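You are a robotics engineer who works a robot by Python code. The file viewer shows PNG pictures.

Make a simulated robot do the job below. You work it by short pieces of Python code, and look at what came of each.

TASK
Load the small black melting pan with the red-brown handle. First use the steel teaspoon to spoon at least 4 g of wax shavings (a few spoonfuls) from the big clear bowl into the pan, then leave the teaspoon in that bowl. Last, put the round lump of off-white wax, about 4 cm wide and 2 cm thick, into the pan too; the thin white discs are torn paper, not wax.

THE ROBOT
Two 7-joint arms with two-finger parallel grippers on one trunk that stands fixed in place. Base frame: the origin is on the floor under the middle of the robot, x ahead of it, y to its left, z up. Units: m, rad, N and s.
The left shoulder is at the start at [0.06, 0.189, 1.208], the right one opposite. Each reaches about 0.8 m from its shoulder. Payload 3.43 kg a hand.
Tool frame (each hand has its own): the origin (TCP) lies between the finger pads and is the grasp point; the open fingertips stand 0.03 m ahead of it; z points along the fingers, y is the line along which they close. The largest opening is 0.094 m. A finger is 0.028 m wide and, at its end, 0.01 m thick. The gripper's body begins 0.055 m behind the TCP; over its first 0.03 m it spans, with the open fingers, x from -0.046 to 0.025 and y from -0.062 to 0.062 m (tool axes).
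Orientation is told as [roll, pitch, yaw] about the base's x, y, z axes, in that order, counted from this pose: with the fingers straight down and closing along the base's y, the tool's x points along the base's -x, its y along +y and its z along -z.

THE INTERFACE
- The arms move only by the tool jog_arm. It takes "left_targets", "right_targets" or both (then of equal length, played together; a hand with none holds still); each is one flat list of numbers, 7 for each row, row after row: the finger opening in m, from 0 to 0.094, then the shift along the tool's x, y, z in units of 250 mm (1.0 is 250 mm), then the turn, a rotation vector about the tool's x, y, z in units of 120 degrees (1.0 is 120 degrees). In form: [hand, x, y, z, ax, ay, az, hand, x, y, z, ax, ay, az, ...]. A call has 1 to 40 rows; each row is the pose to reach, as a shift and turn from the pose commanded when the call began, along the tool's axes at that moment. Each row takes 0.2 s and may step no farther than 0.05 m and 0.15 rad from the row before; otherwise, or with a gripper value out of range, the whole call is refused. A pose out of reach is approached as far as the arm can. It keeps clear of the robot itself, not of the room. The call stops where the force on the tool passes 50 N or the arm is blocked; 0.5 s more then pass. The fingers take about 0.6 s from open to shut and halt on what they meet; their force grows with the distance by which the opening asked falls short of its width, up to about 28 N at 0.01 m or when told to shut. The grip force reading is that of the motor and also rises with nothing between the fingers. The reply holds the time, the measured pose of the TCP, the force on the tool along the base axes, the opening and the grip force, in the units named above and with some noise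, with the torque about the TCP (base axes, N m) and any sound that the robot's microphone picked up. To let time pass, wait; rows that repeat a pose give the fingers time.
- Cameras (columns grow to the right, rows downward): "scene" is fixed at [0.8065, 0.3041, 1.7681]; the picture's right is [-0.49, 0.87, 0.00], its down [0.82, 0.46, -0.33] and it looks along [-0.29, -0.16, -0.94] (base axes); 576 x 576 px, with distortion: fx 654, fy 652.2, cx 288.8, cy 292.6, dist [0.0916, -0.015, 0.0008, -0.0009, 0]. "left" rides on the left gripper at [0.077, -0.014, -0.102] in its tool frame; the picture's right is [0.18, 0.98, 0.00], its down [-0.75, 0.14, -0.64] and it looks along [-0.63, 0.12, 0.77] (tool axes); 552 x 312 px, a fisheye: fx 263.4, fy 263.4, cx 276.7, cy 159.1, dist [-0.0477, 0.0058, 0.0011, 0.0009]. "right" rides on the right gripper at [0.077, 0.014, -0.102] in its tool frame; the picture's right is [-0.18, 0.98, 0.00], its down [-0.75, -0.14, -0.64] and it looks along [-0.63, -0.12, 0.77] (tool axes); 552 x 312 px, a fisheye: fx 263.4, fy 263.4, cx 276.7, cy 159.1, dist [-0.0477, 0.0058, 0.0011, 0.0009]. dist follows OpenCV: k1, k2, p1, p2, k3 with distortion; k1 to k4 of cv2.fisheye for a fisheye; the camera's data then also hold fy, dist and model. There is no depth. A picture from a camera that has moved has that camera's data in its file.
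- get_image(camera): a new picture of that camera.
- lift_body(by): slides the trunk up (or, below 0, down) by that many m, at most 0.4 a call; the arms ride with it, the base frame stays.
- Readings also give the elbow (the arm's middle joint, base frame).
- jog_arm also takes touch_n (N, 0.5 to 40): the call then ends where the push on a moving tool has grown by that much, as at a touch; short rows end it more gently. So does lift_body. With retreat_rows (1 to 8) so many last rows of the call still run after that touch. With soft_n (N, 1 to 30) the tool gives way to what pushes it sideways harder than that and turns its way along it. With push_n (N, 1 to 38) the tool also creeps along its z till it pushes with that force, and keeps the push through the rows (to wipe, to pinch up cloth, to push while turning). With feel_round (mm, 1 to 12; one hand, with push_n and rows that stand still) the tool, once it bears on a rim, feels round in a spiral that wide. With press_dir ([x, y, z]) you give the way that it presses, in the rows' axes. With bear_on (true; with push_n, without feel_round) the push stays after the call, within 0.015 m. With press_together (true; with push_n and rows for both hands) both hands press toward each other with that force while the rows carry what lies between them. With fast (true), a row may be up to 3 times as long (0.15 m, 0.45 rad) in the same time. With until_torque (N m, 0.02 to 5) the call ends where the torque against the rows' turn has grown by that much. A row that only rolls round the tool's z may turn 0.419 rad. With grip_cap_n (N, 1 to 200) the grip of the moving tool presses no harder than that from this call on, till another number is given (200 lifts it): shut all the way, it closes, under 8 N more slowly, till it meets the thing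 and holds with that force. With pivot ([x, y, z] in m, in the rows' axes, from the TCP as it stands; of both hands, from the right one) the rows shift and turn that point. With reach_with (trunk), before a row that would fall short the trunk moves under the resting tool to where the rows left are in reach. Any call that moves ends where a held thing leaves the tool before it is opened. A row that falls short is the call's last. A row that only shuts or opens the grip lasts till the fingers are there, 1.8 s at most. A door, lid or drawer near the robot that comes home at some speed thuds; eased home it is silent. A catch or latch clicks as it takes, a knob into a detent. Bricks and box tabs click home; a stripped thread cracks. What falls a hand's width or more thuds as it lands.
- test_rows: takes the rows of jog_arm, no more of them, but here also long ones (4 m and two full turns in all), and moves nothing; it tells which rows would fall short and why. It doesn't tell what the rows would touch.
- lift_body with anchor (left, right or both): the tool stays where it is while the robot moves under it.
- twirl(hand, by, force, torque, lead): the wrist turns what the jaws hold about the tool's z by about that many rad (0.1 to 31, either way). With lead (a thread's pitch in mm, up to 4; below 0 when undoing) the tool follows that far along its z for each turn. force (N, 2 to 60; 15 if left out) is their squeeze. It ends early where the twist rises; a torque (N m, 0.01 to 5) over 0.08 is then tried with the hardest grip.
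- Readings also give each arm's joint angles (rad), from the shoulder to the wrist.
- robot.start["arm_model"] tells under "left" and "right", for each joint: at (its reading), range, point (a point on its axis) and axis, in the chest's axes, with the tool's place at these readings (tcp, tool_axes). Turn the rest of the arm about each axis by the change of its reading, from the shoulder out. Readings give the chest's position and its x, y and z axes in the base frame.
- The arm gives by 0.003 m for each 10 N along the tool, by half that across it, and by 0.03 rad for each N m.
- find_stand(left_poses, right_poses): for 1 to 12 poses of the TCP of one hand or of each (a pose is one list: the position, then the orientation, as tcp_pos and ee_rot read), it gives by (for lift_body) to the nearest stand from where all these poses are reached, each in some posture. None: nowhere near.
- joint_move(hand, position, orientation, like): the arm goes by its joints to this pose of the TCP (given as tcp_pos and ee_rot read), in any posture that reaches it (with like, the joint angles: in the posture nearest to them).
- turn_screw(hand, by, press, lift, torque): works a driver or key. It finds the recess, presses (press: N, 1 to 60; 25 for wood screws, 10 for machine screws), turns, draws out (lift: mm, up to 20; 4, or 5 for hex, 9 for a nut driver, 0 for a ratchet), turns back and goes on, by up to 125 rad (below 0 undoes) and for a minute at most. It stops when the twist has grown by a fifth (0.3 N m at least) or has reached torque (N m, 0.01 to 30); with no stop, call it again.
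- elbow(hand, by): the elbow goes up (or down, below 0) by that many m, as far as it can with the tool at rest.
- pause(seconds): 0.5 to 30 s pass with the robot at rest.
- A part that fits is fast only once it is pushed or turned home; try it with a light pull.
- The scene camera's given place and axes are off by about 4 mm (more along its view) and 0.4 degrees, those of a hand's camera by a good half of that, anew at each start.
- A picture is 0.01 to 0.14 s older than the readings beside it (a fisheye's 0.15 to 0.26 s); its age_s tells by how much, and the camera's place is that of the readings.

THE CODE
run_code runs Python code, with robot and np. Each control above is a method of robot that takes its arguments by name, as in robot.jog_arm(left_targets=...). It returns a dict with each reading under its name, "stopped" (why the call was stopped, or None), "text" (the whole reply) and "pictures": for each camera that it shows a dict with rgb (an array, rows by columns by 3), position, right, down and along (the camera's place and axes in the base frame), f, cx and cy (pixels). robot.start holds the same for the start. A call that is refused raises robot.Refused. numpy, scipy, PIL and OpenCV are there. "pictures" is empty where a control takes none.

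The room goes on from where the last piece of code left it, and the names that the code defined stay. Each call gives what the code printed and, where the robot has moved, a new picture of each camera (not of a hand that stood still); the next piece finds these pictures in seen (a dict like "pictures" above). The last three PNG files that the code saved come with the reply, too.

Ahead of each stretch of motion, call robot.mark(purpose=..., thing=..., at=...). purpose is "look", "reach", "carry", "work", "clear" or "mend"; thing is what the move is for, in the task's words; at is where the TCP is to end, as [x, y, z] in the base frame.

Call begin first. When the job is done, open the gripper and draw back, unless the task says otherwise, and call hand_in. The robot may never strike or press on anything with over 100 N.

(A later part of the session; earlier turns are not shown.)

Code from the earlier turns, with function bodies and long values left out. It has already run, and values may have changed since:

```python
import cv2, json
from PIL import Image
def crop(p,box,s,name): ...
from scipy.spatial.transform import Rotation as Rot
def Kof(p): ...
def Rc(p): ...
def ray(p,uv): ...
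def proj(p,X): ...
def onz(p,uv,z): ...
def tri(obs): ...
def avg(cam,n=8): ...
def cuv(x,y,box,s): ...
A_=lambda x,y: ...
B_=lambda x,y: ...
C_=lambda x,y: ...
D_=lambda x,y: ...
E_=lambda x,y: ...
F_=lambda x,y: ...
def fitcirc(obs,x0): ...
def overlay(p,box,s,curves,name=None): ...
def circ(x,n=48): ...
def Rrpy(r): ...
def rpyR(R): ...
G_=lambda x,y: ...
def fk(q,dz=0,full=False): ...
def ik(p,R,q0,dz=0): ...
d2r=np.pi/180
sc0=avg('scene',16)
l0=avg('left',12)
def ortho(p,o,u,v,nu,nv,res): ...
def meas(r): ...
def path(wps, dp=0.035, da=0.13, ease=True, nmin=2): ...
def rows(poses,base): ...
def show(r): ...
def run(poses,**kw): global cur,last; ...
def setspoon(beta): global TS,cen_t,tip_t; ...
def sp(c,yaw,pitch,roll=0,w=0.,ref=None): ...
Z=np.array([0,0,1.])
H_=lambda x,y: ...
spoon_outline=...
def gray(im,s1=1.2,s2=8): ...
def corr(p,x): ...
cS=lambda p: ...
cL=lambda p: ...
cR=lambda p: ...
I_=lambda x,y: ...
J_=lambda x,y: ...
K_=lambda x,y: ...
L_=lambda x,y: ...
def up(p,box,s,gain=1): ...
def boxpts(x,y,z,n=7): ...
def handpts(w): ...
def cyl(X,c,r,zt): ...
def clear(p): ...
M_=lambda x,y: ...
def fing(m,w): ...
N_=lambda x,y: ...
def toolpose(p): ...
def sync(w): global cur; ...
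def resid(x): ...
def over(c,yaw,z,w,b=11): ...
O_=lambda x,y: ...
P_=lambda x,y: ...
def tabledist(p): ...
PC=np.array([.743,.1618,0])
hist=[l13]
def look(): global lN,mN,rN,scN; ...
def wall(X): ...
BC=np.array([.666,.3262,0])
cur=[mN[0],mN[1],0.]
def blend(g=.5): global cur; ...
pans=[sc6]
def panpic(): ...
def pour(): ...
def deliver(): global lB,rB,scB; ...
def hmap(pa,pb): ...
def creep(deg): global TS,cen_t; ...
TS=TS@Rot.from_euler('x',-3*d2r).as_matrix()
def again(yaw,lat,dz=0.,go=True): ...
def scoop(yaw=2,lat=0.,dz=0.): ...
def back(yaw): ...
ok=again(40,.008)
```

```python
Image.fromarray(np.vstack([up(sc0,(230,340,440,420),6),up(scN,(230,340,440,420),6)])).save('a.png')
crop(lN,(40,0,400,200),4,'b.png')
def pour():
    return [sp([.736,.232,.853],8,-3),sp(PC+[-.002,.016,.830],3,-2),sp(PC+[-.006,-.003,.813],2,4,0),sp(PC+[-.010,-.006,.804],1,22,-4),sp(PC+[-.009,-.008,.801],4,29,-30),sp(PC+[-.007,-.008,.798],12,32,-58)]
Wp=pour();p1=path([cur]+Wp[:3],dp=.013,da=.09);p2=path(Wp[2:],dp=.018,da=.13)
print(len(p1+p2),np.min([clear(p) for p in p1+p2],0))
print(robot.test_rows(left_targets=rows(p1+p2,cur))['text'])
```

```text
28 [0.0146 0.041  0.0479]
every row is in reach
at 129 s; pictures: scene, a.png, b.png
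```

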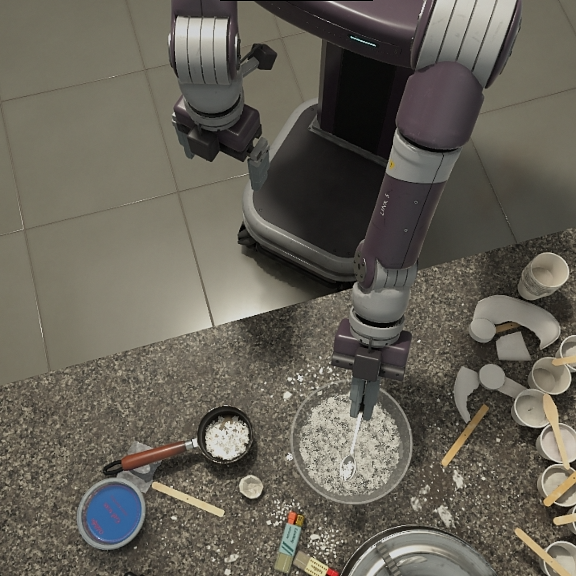

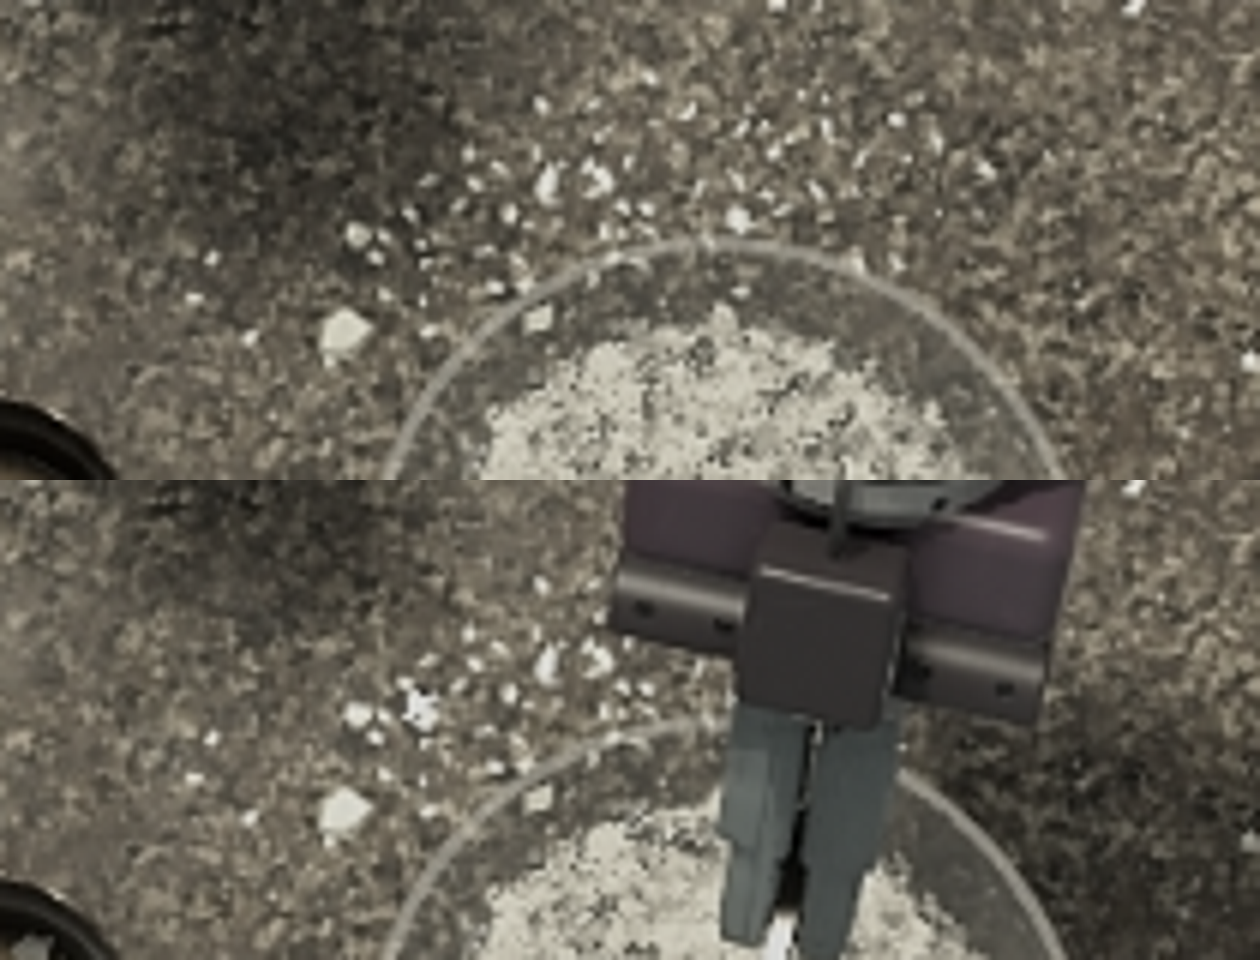

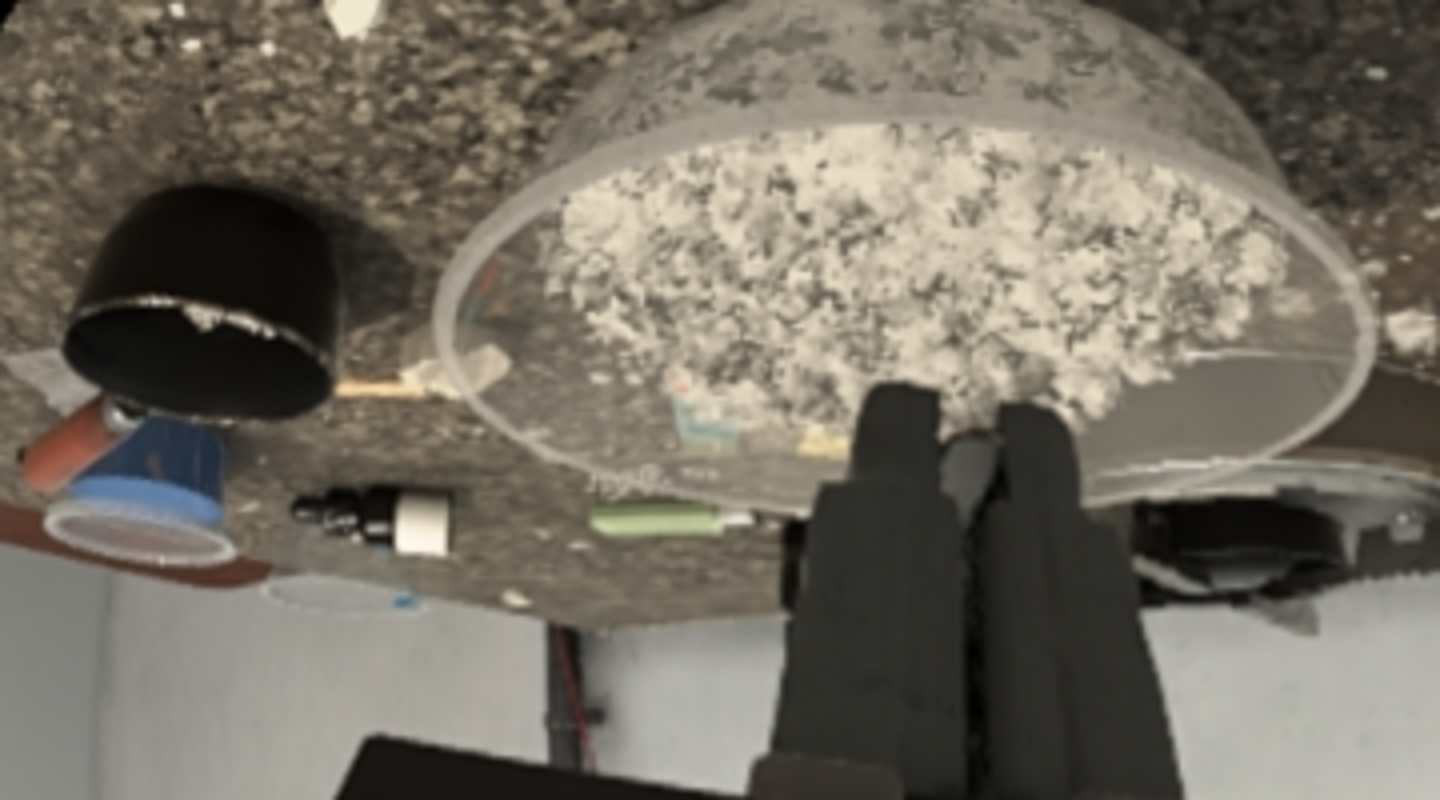

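```python
lA=lN
d=ray(cL(lA),cuv(205,330,(40,0),4));o=cL(lA)['position']
for tt in np.arange(.27,.37,.01): X=o+d*tt;print(X-[PC[0],PC[1],.75],end=' ')
blend(.3);ok=deliver();look();pans.append(scN);panpic()
```

```text
[-0.0181  0.0079  0.0308] [-0.0096  0.0043  0.027 ] [-0.001   0.0008  0.0232] [ 0.0075 -0.0028  0.0194] [ 0.0161 -0.0063  0.0156] [ 0.0246 -0.0099  0.0118] [ 0.0331 -0.0134  0.008 ] [ 0.0417 -0.017   0.0042] [ 0.0502 -0.0205  0.0004] [ 0.0587 -0.0241 -0.0034] every row is in reach
stopped: None t 132.7 p [0.6401, 0.1557, 0.8328] rpy [  8.3 -34.1  -3.3] F [-0.1, -0.5, 0.4] T [0.01, 0.04, 0.04] w 0.0069 23.4 q [-0.126, 1.103, -0.075, 1.562, -1.756, 0.185, 1.817] chest [0.0025, 0.0004, 1.0917]
  err [-0.0002  0.0017 -0.0003] [-0.0051 -0.0007 -0.002 ]
stopped: None t 135.6 p [0.6566, 0.1484, 0.8572] rpy [-41.3   4.9  40.6] F [-0.5, 0.4, -0.1] T [0.0, 0.0, 0.02] w 0.0067 22.8 q [0.134, 1.285, -0.216, 1.307, 1.101, 0.719, -0.241] chest [0.0026, 0.0008, 1.0917]
  err [-0.0002  0.0006  0.0003] [-0.0015  0.0031 -0.0054]
pose err [ 0.0005 -0.0006  0.0008] [-0.0027  0.0018 -0.0048]
at 136 s; pictures: scene, left, a.png, b.png, c.png
```

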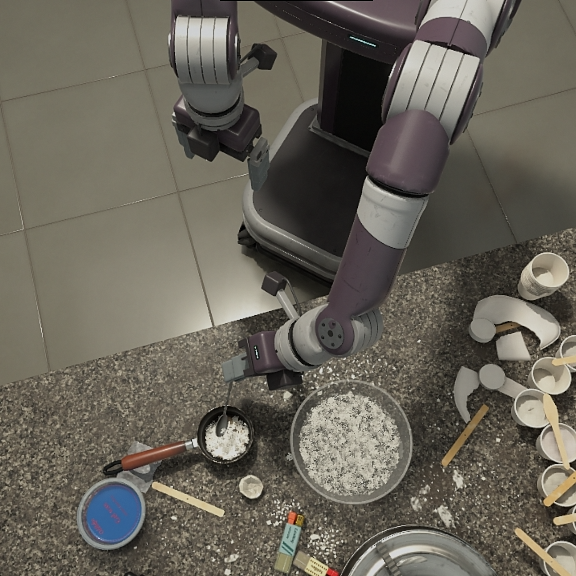

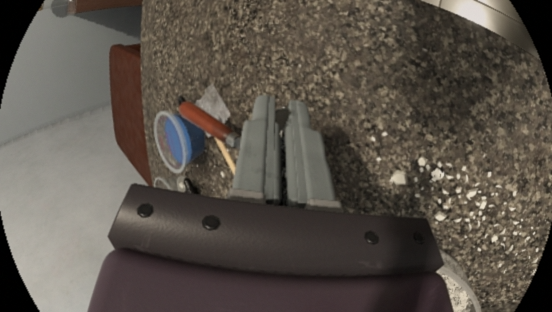

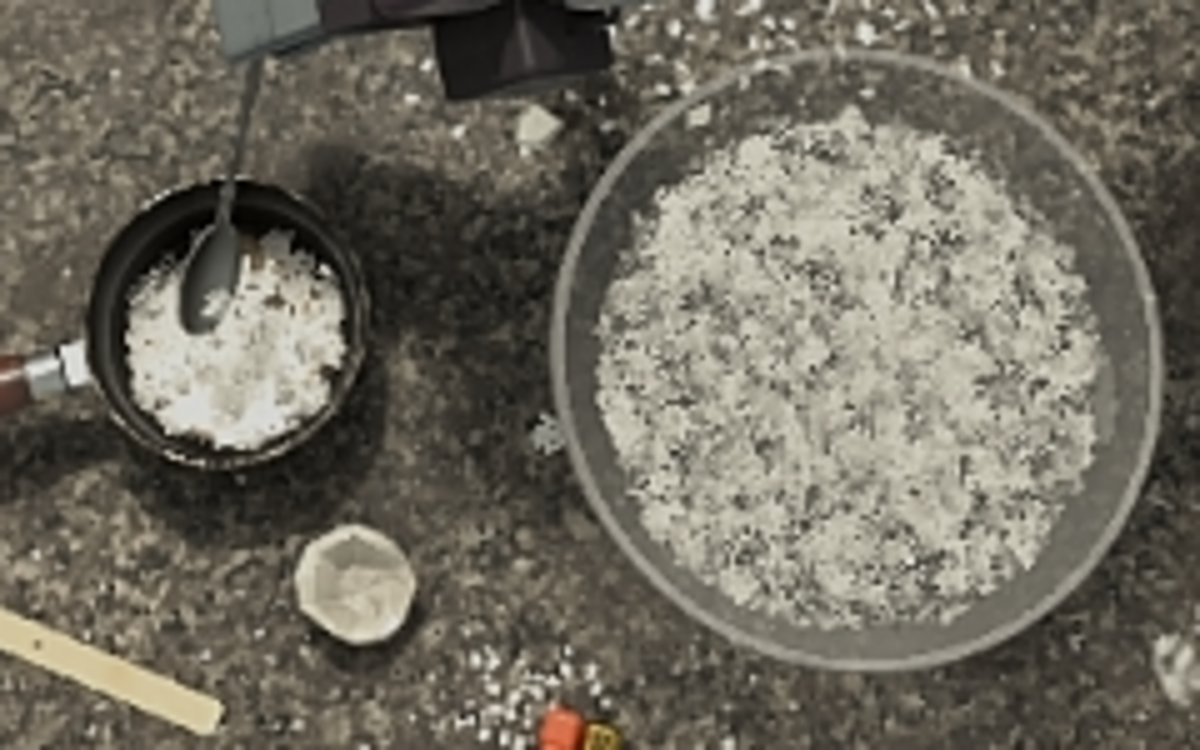

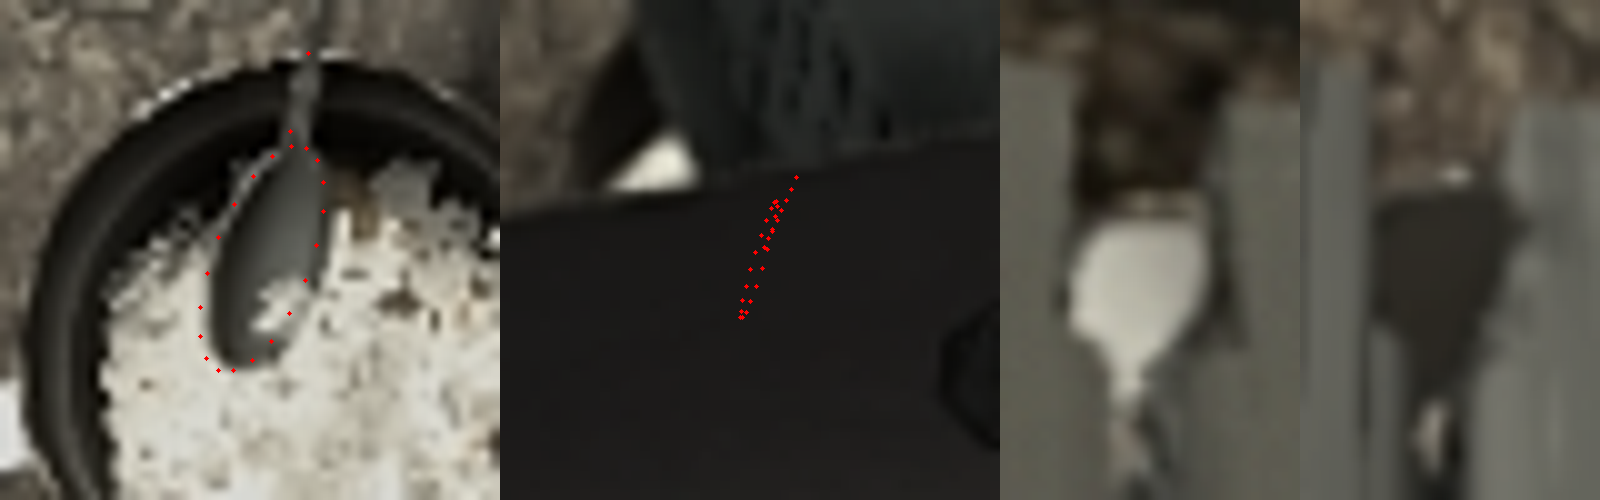

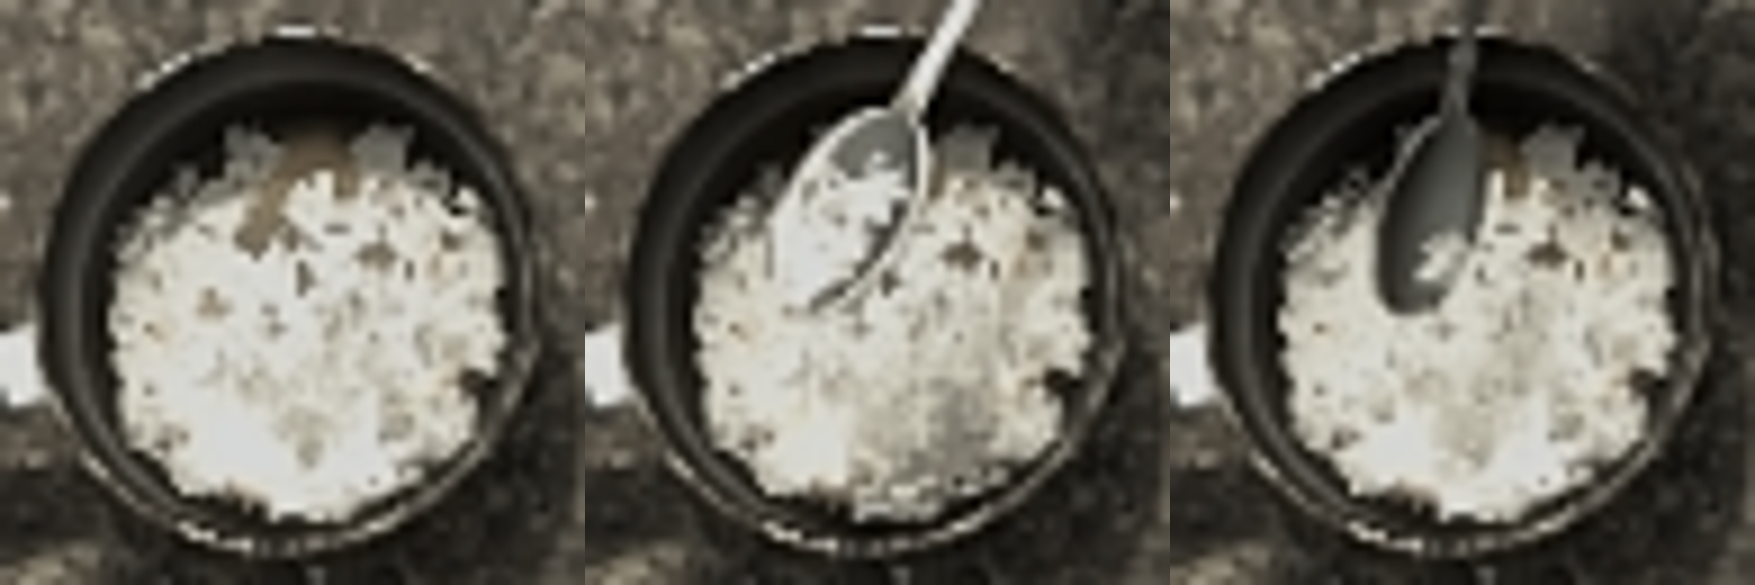

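```python
creep(.8)
def scoop(yaw=2,lat=0.,dz=0.):
    u=np.array([np.cos(yaw*d2r),np.sin(yaw*d2r),0]);v=np.cross(Z,u)
    W=[(-.006,.800,34),(.016,.781+dz,33),(.027,.770+dz,29),(.033,.7695+dz,22),(.040,.777+dz*.7,15),(.044,.792,7),(.043,.815,0),(.041,.853,-2)]
    return [sp(BC+u*s+v*lat+Z*z,yaw,pt) for s,z,pt in W]
def back(yaw):
    return [cur,sp(PC+[-.006,.004,.822],2,22,-28),sp([.715,.23,.846],yaw*.3,21,-14),sp([.680,.295,.838],yaw*.8,26,-3)]
def pour():
    return [sp([.736,.232,.855],-18,-3),sp(PC+[-.001,.016,.831],-18,-2),sp(PC+[-.004,-.002,.813],-16,5,-4),sp(PC+[-.006,-.007,.803],-2,23,-32),sp(PC+[-.006,-.008,.798],13,32,-66)]
blend(.3)
for yw_,lt in((-22,-.008),(-16,-.010)): again(yw_,lt,go=False)
```

```text
34 hand 0.0232 0.0065 spoon 0.0239 0.0041 pan 0.0246
every row is in reach
33 hand 0.0233 0.0061 spoon 0.0245 0.0039 pan 0.0248
every row is in reach
at 136 s; pictures: scene
```

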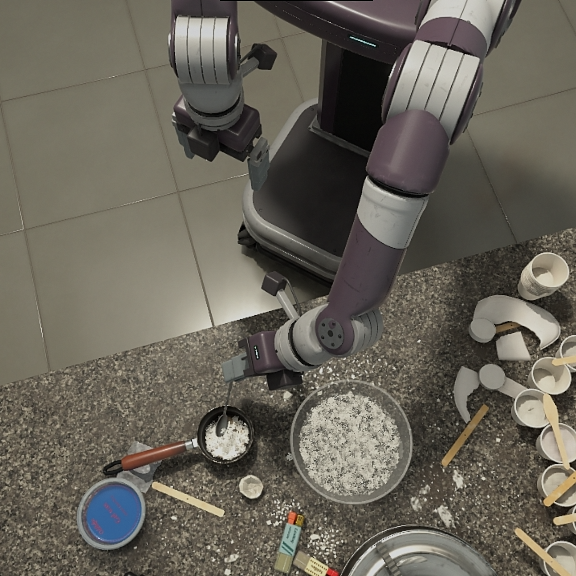

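```python
ok=again(-24,-.009)
if ok: look();pans.append(scN)
```

```text
34 hand 0.0233 0.0063 spoon 0.0239 0.004 pan 0.0246
every row is in reach
stopped: None t 143.3 p [0.6081, 0.3407, 0.8631] rpy [  9.6 -39.1 -29.5] F [-0.5, -0.2, 0.2] T [0.03, 0.0, 0.0] w 0.0067 22.9 q [0.415, 0.901, 0.209, 1.456, 1.583, 0.412, -2.332] chest [0.0029, 0.0023, 1.0906]
  err [-0.0014  0.0008  0.    ] [0.0058 0.0007 0.0057]
pose err [-0.0004 -0.0009  0.0002] [0.0037 0.0047 0.0015]
at 143 s; pictures: scene, left, a.png, b.png
```

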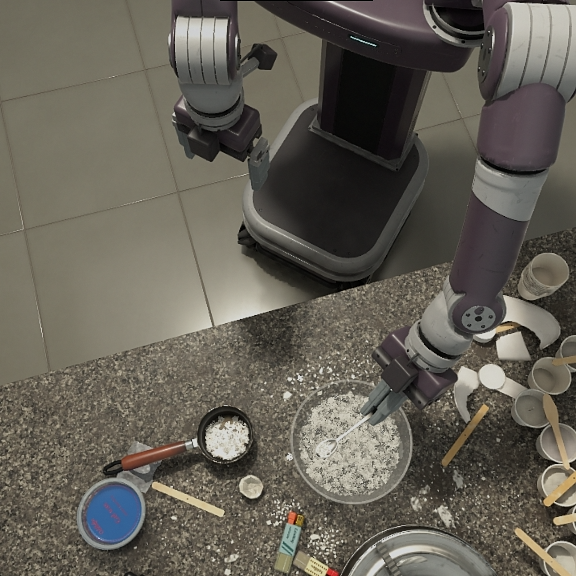

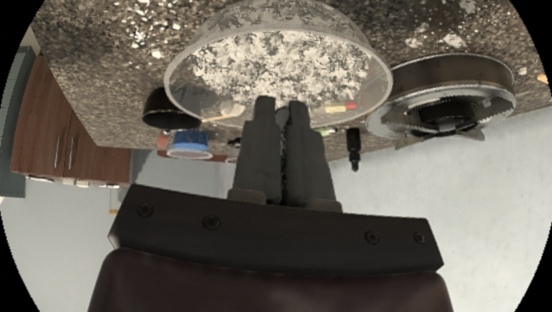

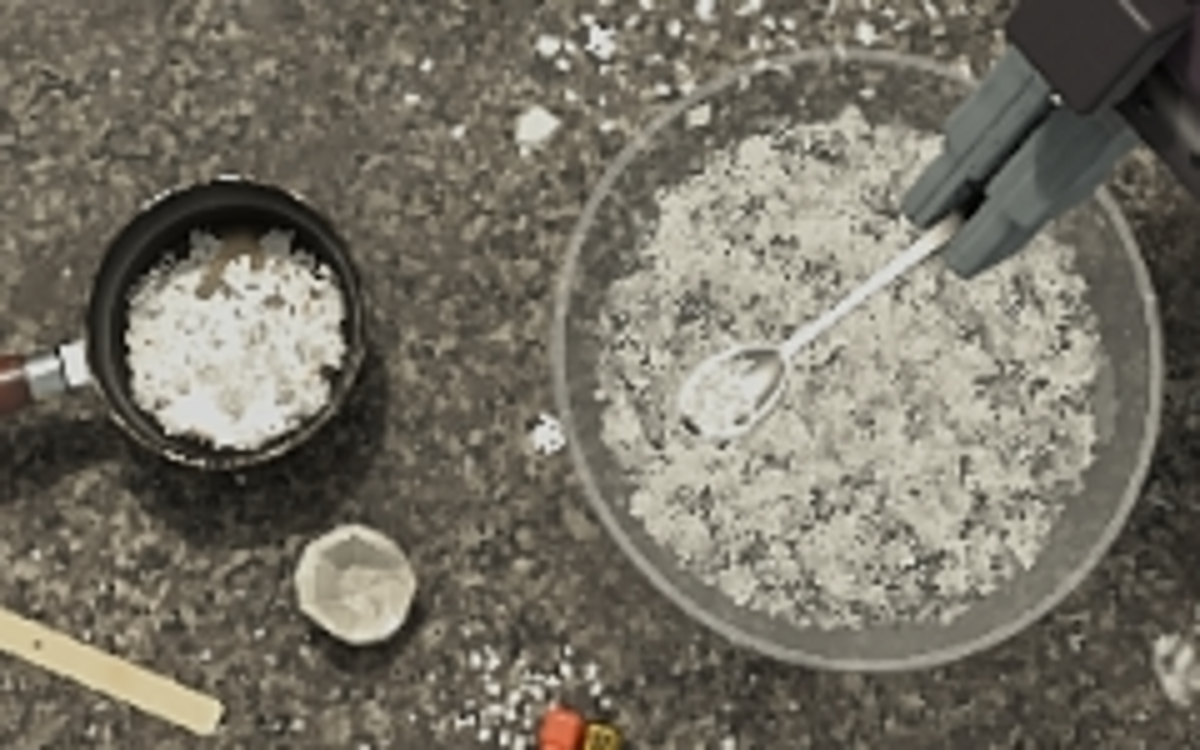

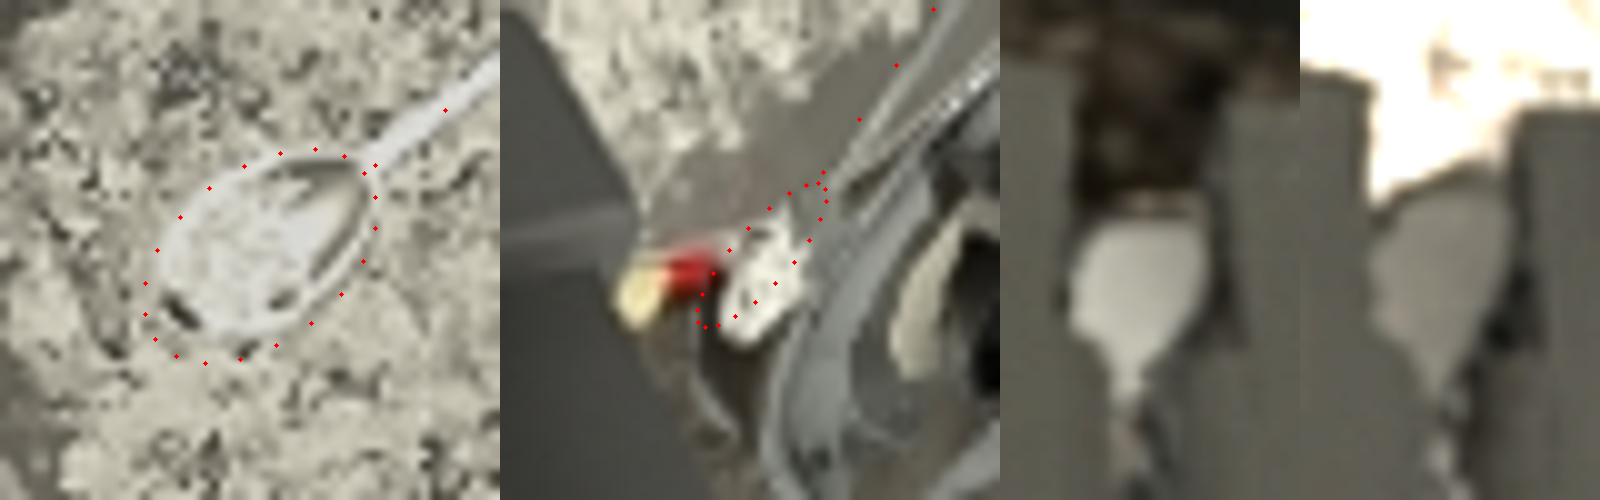

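```python
lev=[p for p in hist if toolpose(p)[1][2,2]>-.85]
lev[-1]=avg('left',24)
def nrm(p):
    a=p['rgb'][95:135,268:298].astype(float).mean(2);b=a[15:30,0:4].mean();hi=np.percentile(a[18:26,10:18],70)
    a=np.clip((a-b*.6)/(hi*1.25-b*.6),0,1)*255
    return cv2.resize(a.astype(np.uint8),None,fx=11,fy=11,interpolation=cv2.INTER_CUBIC)
ims=[nrm(p) for p in lev];print(len(ims))
Image.fromarray(np.vstack([np.hstack(ims[:4]),np.hstack(ims[-4:])])).save('a.png')
crop(avg('right',24),(460,155,510,205),18,'b.png')
```

```text
12
at 143 s; pictures: a.png, b.png
```

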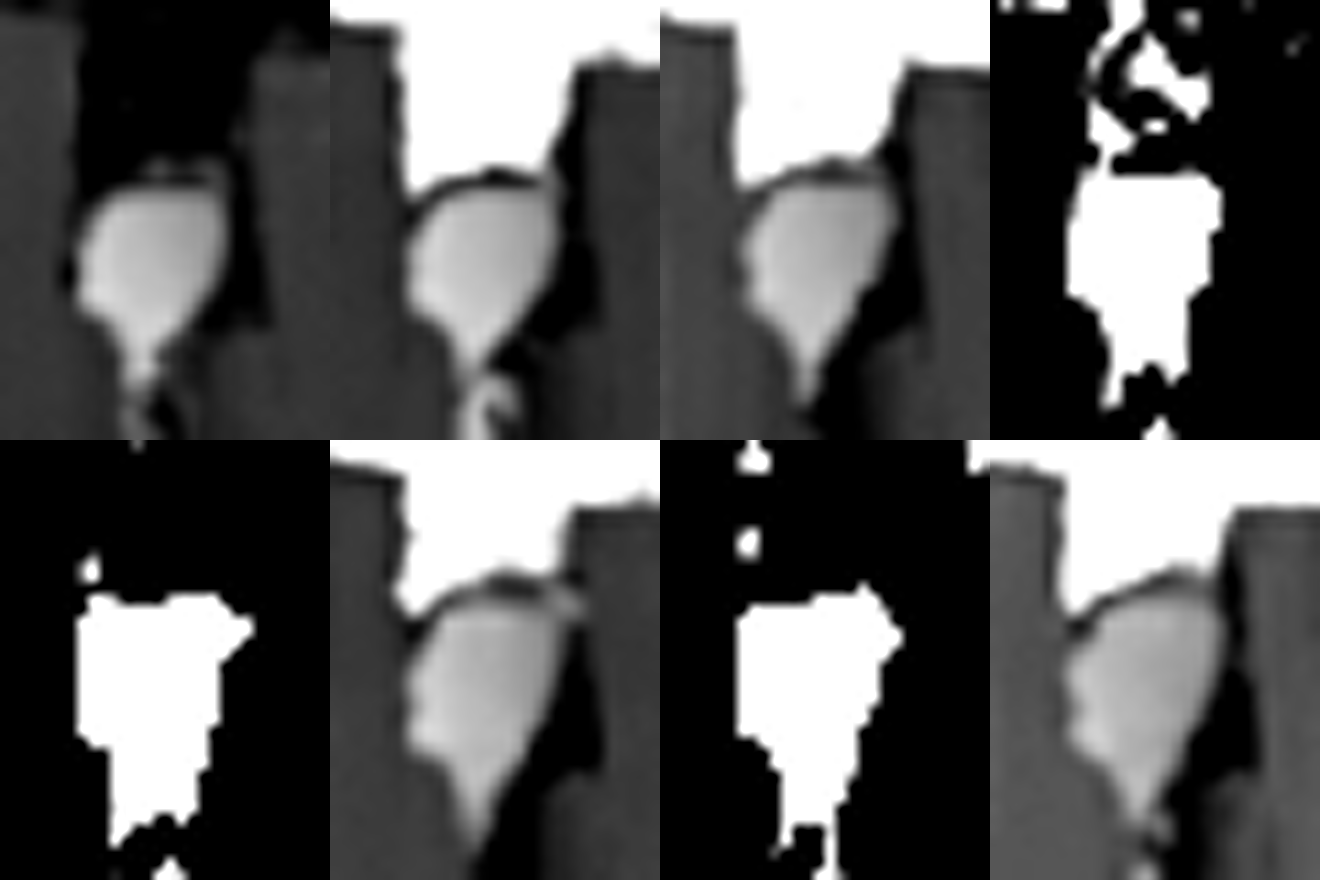

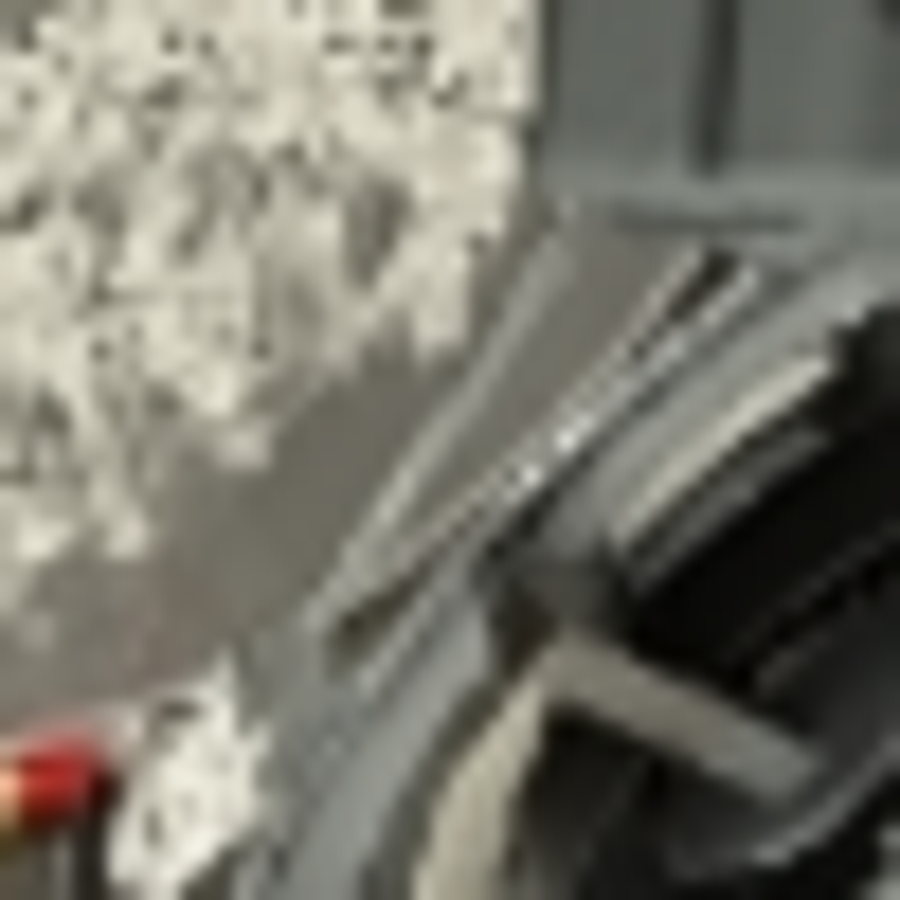

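```python
creep(.8);blend(.3);ok=deliver();look();pans.append(scN);panpic()
```

```text
every row is in reach
stopped: None t 146.9 p [0.6475, 0.188, 0.8345] rpy [  3.7 -32.  -18.2] F [-0.4, -0.3, -1.3] T [-0.01, 0.01, -0.02] w 0.0067 22.7 q [0.04, 1.155, -0.166, 1.553, 1.216, 0.131, -1.517] chest [0.0027, 0.0006, 1.092]
  err [ 0.001   0.0022 -0.0007] [-0.0012 -0.0034  0.0007]
stopped: None t 150.0 p [0.6561, 0.1496, 0.8563] rpy [-47.2   9.   44.2] F [0.4, -0.8, 0.7] T [0.02, 0.01, -0.01] w 0.0067 22.7 q [0.162, 1.292, -0.192, 1.337, 1.309, 0.757, -0.358] chest [0.0028, 0.0007, 1.092]
  err [-0.0011  0.002   0.0007] [ 0.0053 -0.002  -0.002 ]
pose err [ 0.0002  0.0012 -0.0005] [ 0.003  -0.0017  0.0007]
at 151 s; pictures: scene, left, a.png, b.png, c.png
```

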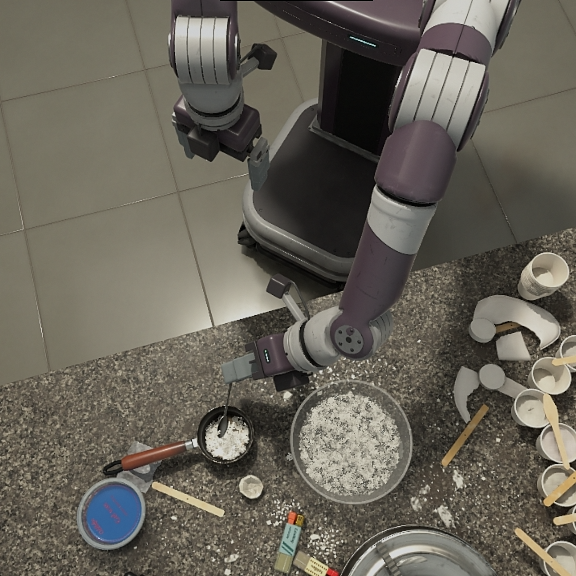

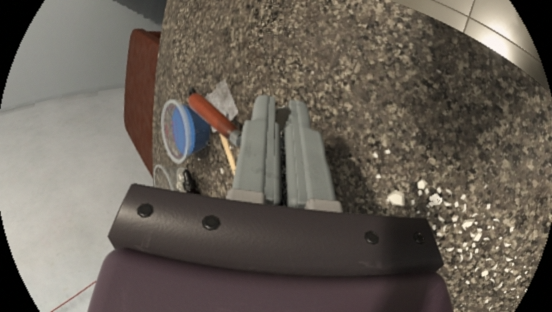

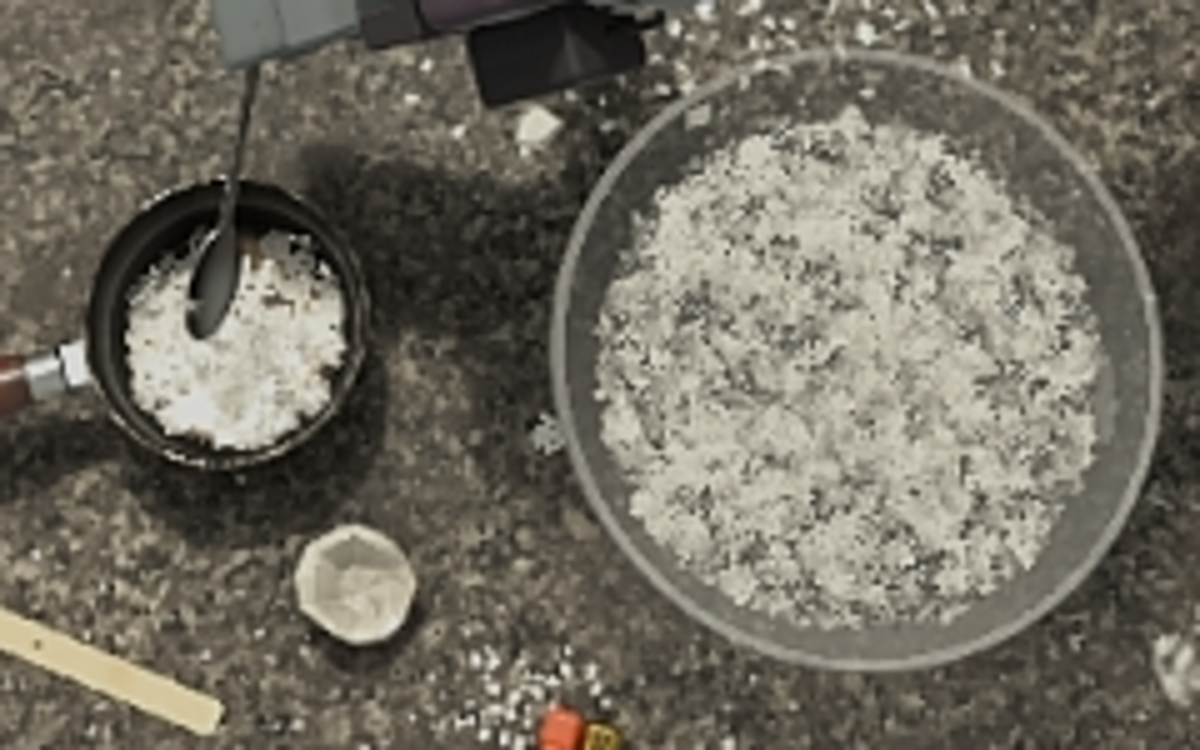

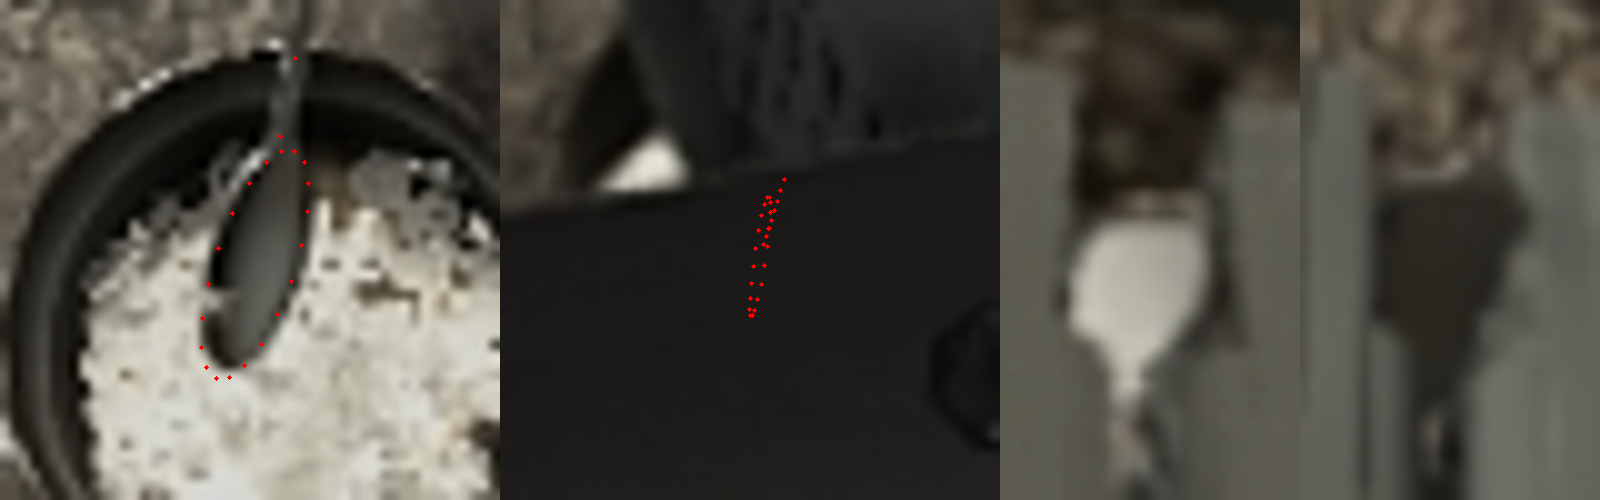

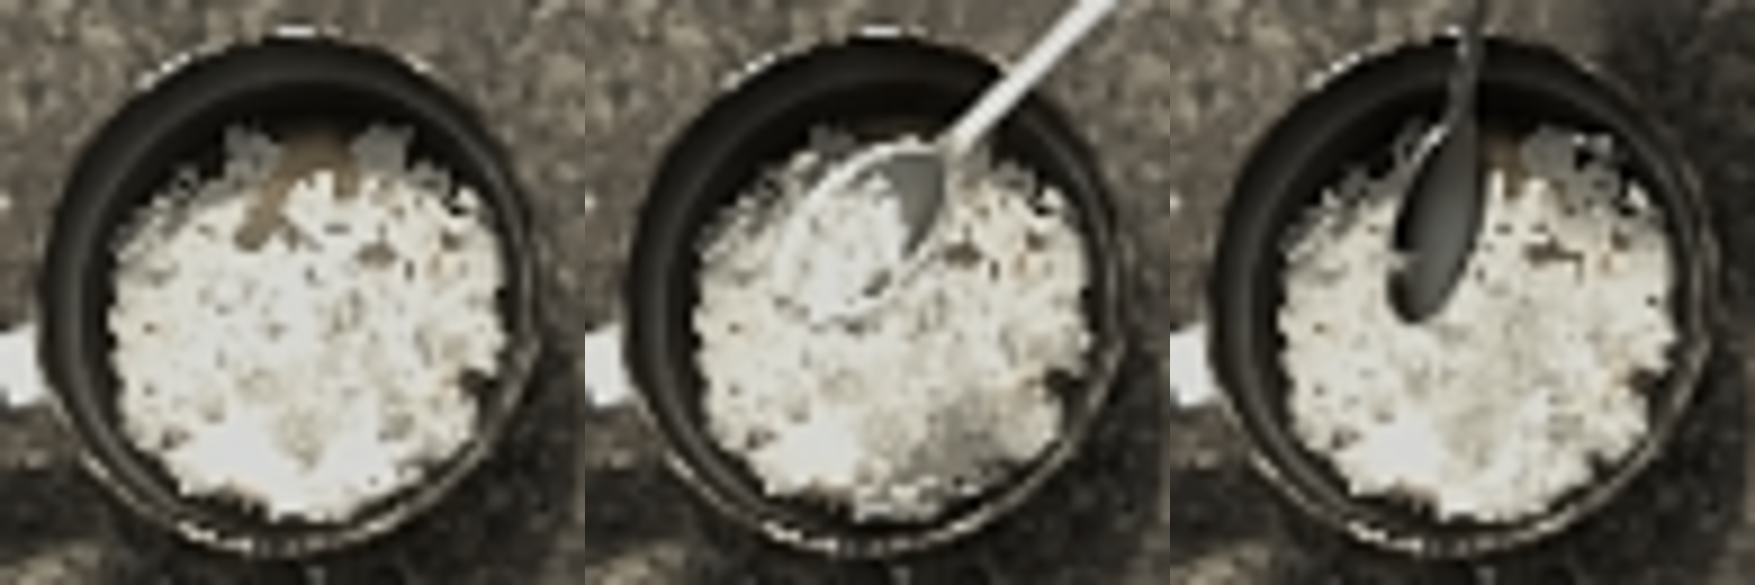

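```python
def scoop(yaw=2,lat=0.,dz=0.):
    u=np.array([np.cos(yaw*d2r),np.sin(yaw*d2r),0]);v=np.cross(Z,u)
    W=[(-.003,.800,32),(.018,.781+dz,31),(.028,.771+dz,27),(.034,.771+dz,20),(.041,.778+dz*.7,13),(.045,.792,5),(.044,.815,-1),(.041,.854,-2)]
    return [sp(BC+u*s+v*lat+Z*z,yaw,pt) for s,z,pt in W]
blend(.3)
for yw_,lt in((-45,-.010),(-38,-.013),(-32,-.016),(-8,.010)): again(yw_,lt,go=False)
```

```text
36 hand 0.0204 0.0058 spoon 0.0242 0.0049 pan 0.0236
every row is in reach
35 hand 0.0205 0.0048 spoon 0.0239 0.0044 pan 0.0237
every row is in reach
35 hand 0.0206 0.0035 spoon 0.0241 0.0039 pan 0.0236
every row is in reach
34 hand 0.0203 0.0068 spoon 0.0241 0.0049 pan 0.0237
every row is in reach
at 151 s; pictures: scene
```

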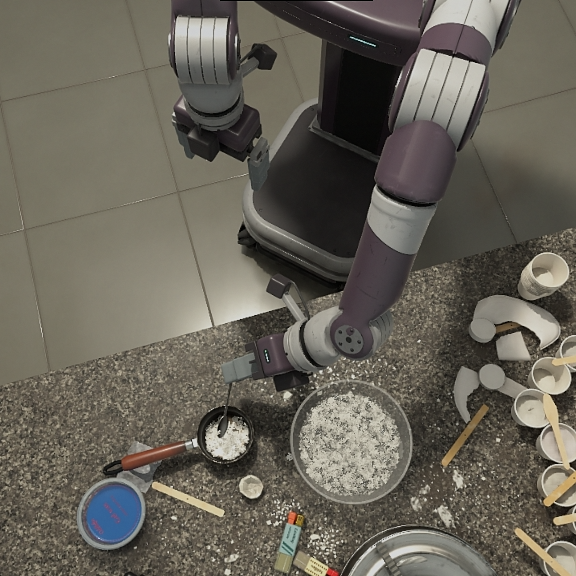

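```python
cup1,_=tri([(cS(sc0),A_(862,792)),(cL(l0),B_(822,378))]);cup2,_=tri([(cS(sc0),A_(955,628)),(cL(l0),B_(882,245))]);print(cup1,cup2)
cl=min(min(cyl(p[0]+handpts(.007)@p[1].T,c,.036,c[2]+.005) for c in(cup1,cup2)) for p in path(scoop(-45,-.010),dp=.007,da=.055));print(cl)
if cl>.02:
    ok=again(-45,-.010)
    if ok: look();pans.append(scN)
```

```text
[0.4938 0.5351 0.7896] [0.4351 0.5407 0.7894]
0.053401077293199706
36 hand 0.0204 0.0058 spoon 0.0242 0.0049 pan 0.0236
every row is in reach
stopped: None t 158.4 p [0.6169, 0.3586, 0.8654] rpy [  9.  -38.6 -50.1] F [0.7, 0.0, -0.6] T [0.01, -0.01, -0.02] w 0.0064 22.2 q [0.499, 1.161, -0.077, 1.309, 1.056, 0.719, -2.138] chest [0.0041, 0.0021, 1.0921]
  err [-0.0007  0.0002  0.0012] [-0.0029 -0.0002  0.0052]
pose err [-0.0018 -0.0014 -0.0001] [-0.0016  0.0021  0.0032]
at 158 s; pictures: scene, left, a.png, b.png
```

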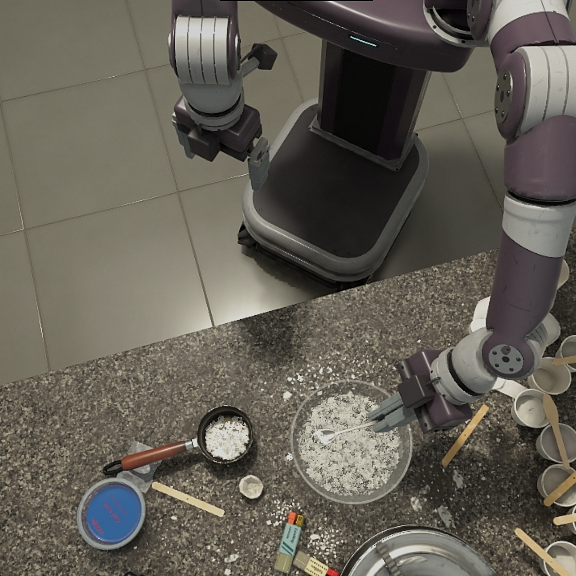

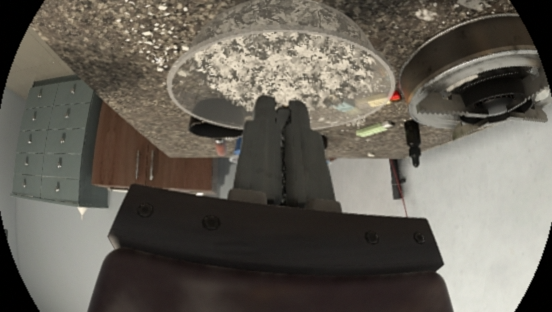

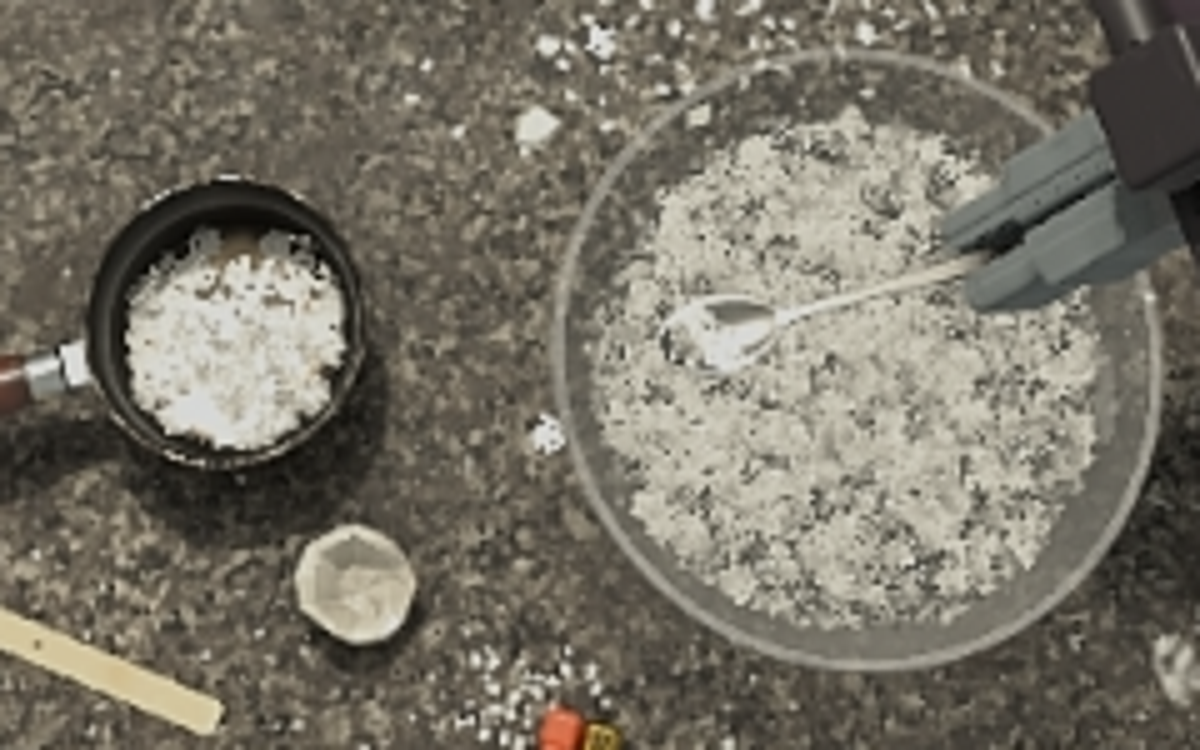

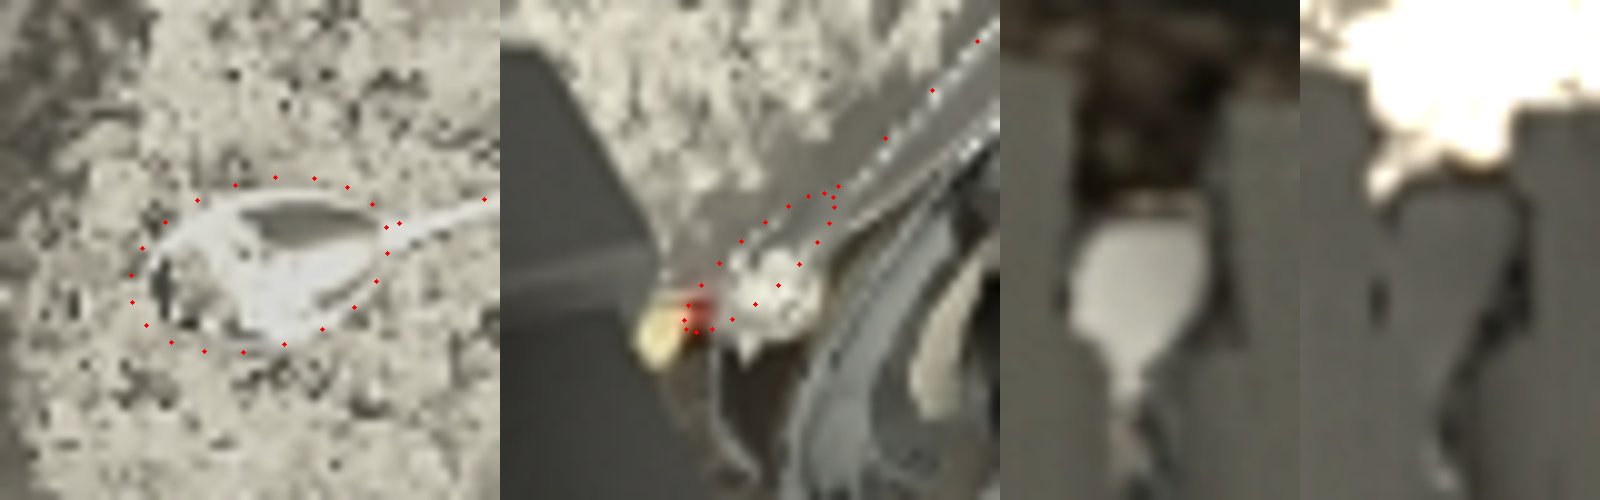

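```python
lX=avg('left',32);sX=cS(avg('scene',24));rX=cR(avg('right',24))
def nrm(p):
    a=p['rgb'][92:136,266:300].astype(float).mean(2);b=a[18:33,0:5].mean()
    a=np.clip((a-b*.6)/(b*1.1),0,1)*255
    return cv2.resize(a.astype(np.uint8),None,fx=14,fy=14,interpolation=cv2.INTER_CUBIC)
Image.fromarray(np.hstack([nrm(lev[1]),nrm(lev[-1]),nrm(lX)])).save('a.png')
crop(sX,(305,405,400,455),13,'b.png');crop(rX,(460,150,525,215),14,'c.png')
```

```text
at 158 s; pictures: a.png, b.png, c.png
```

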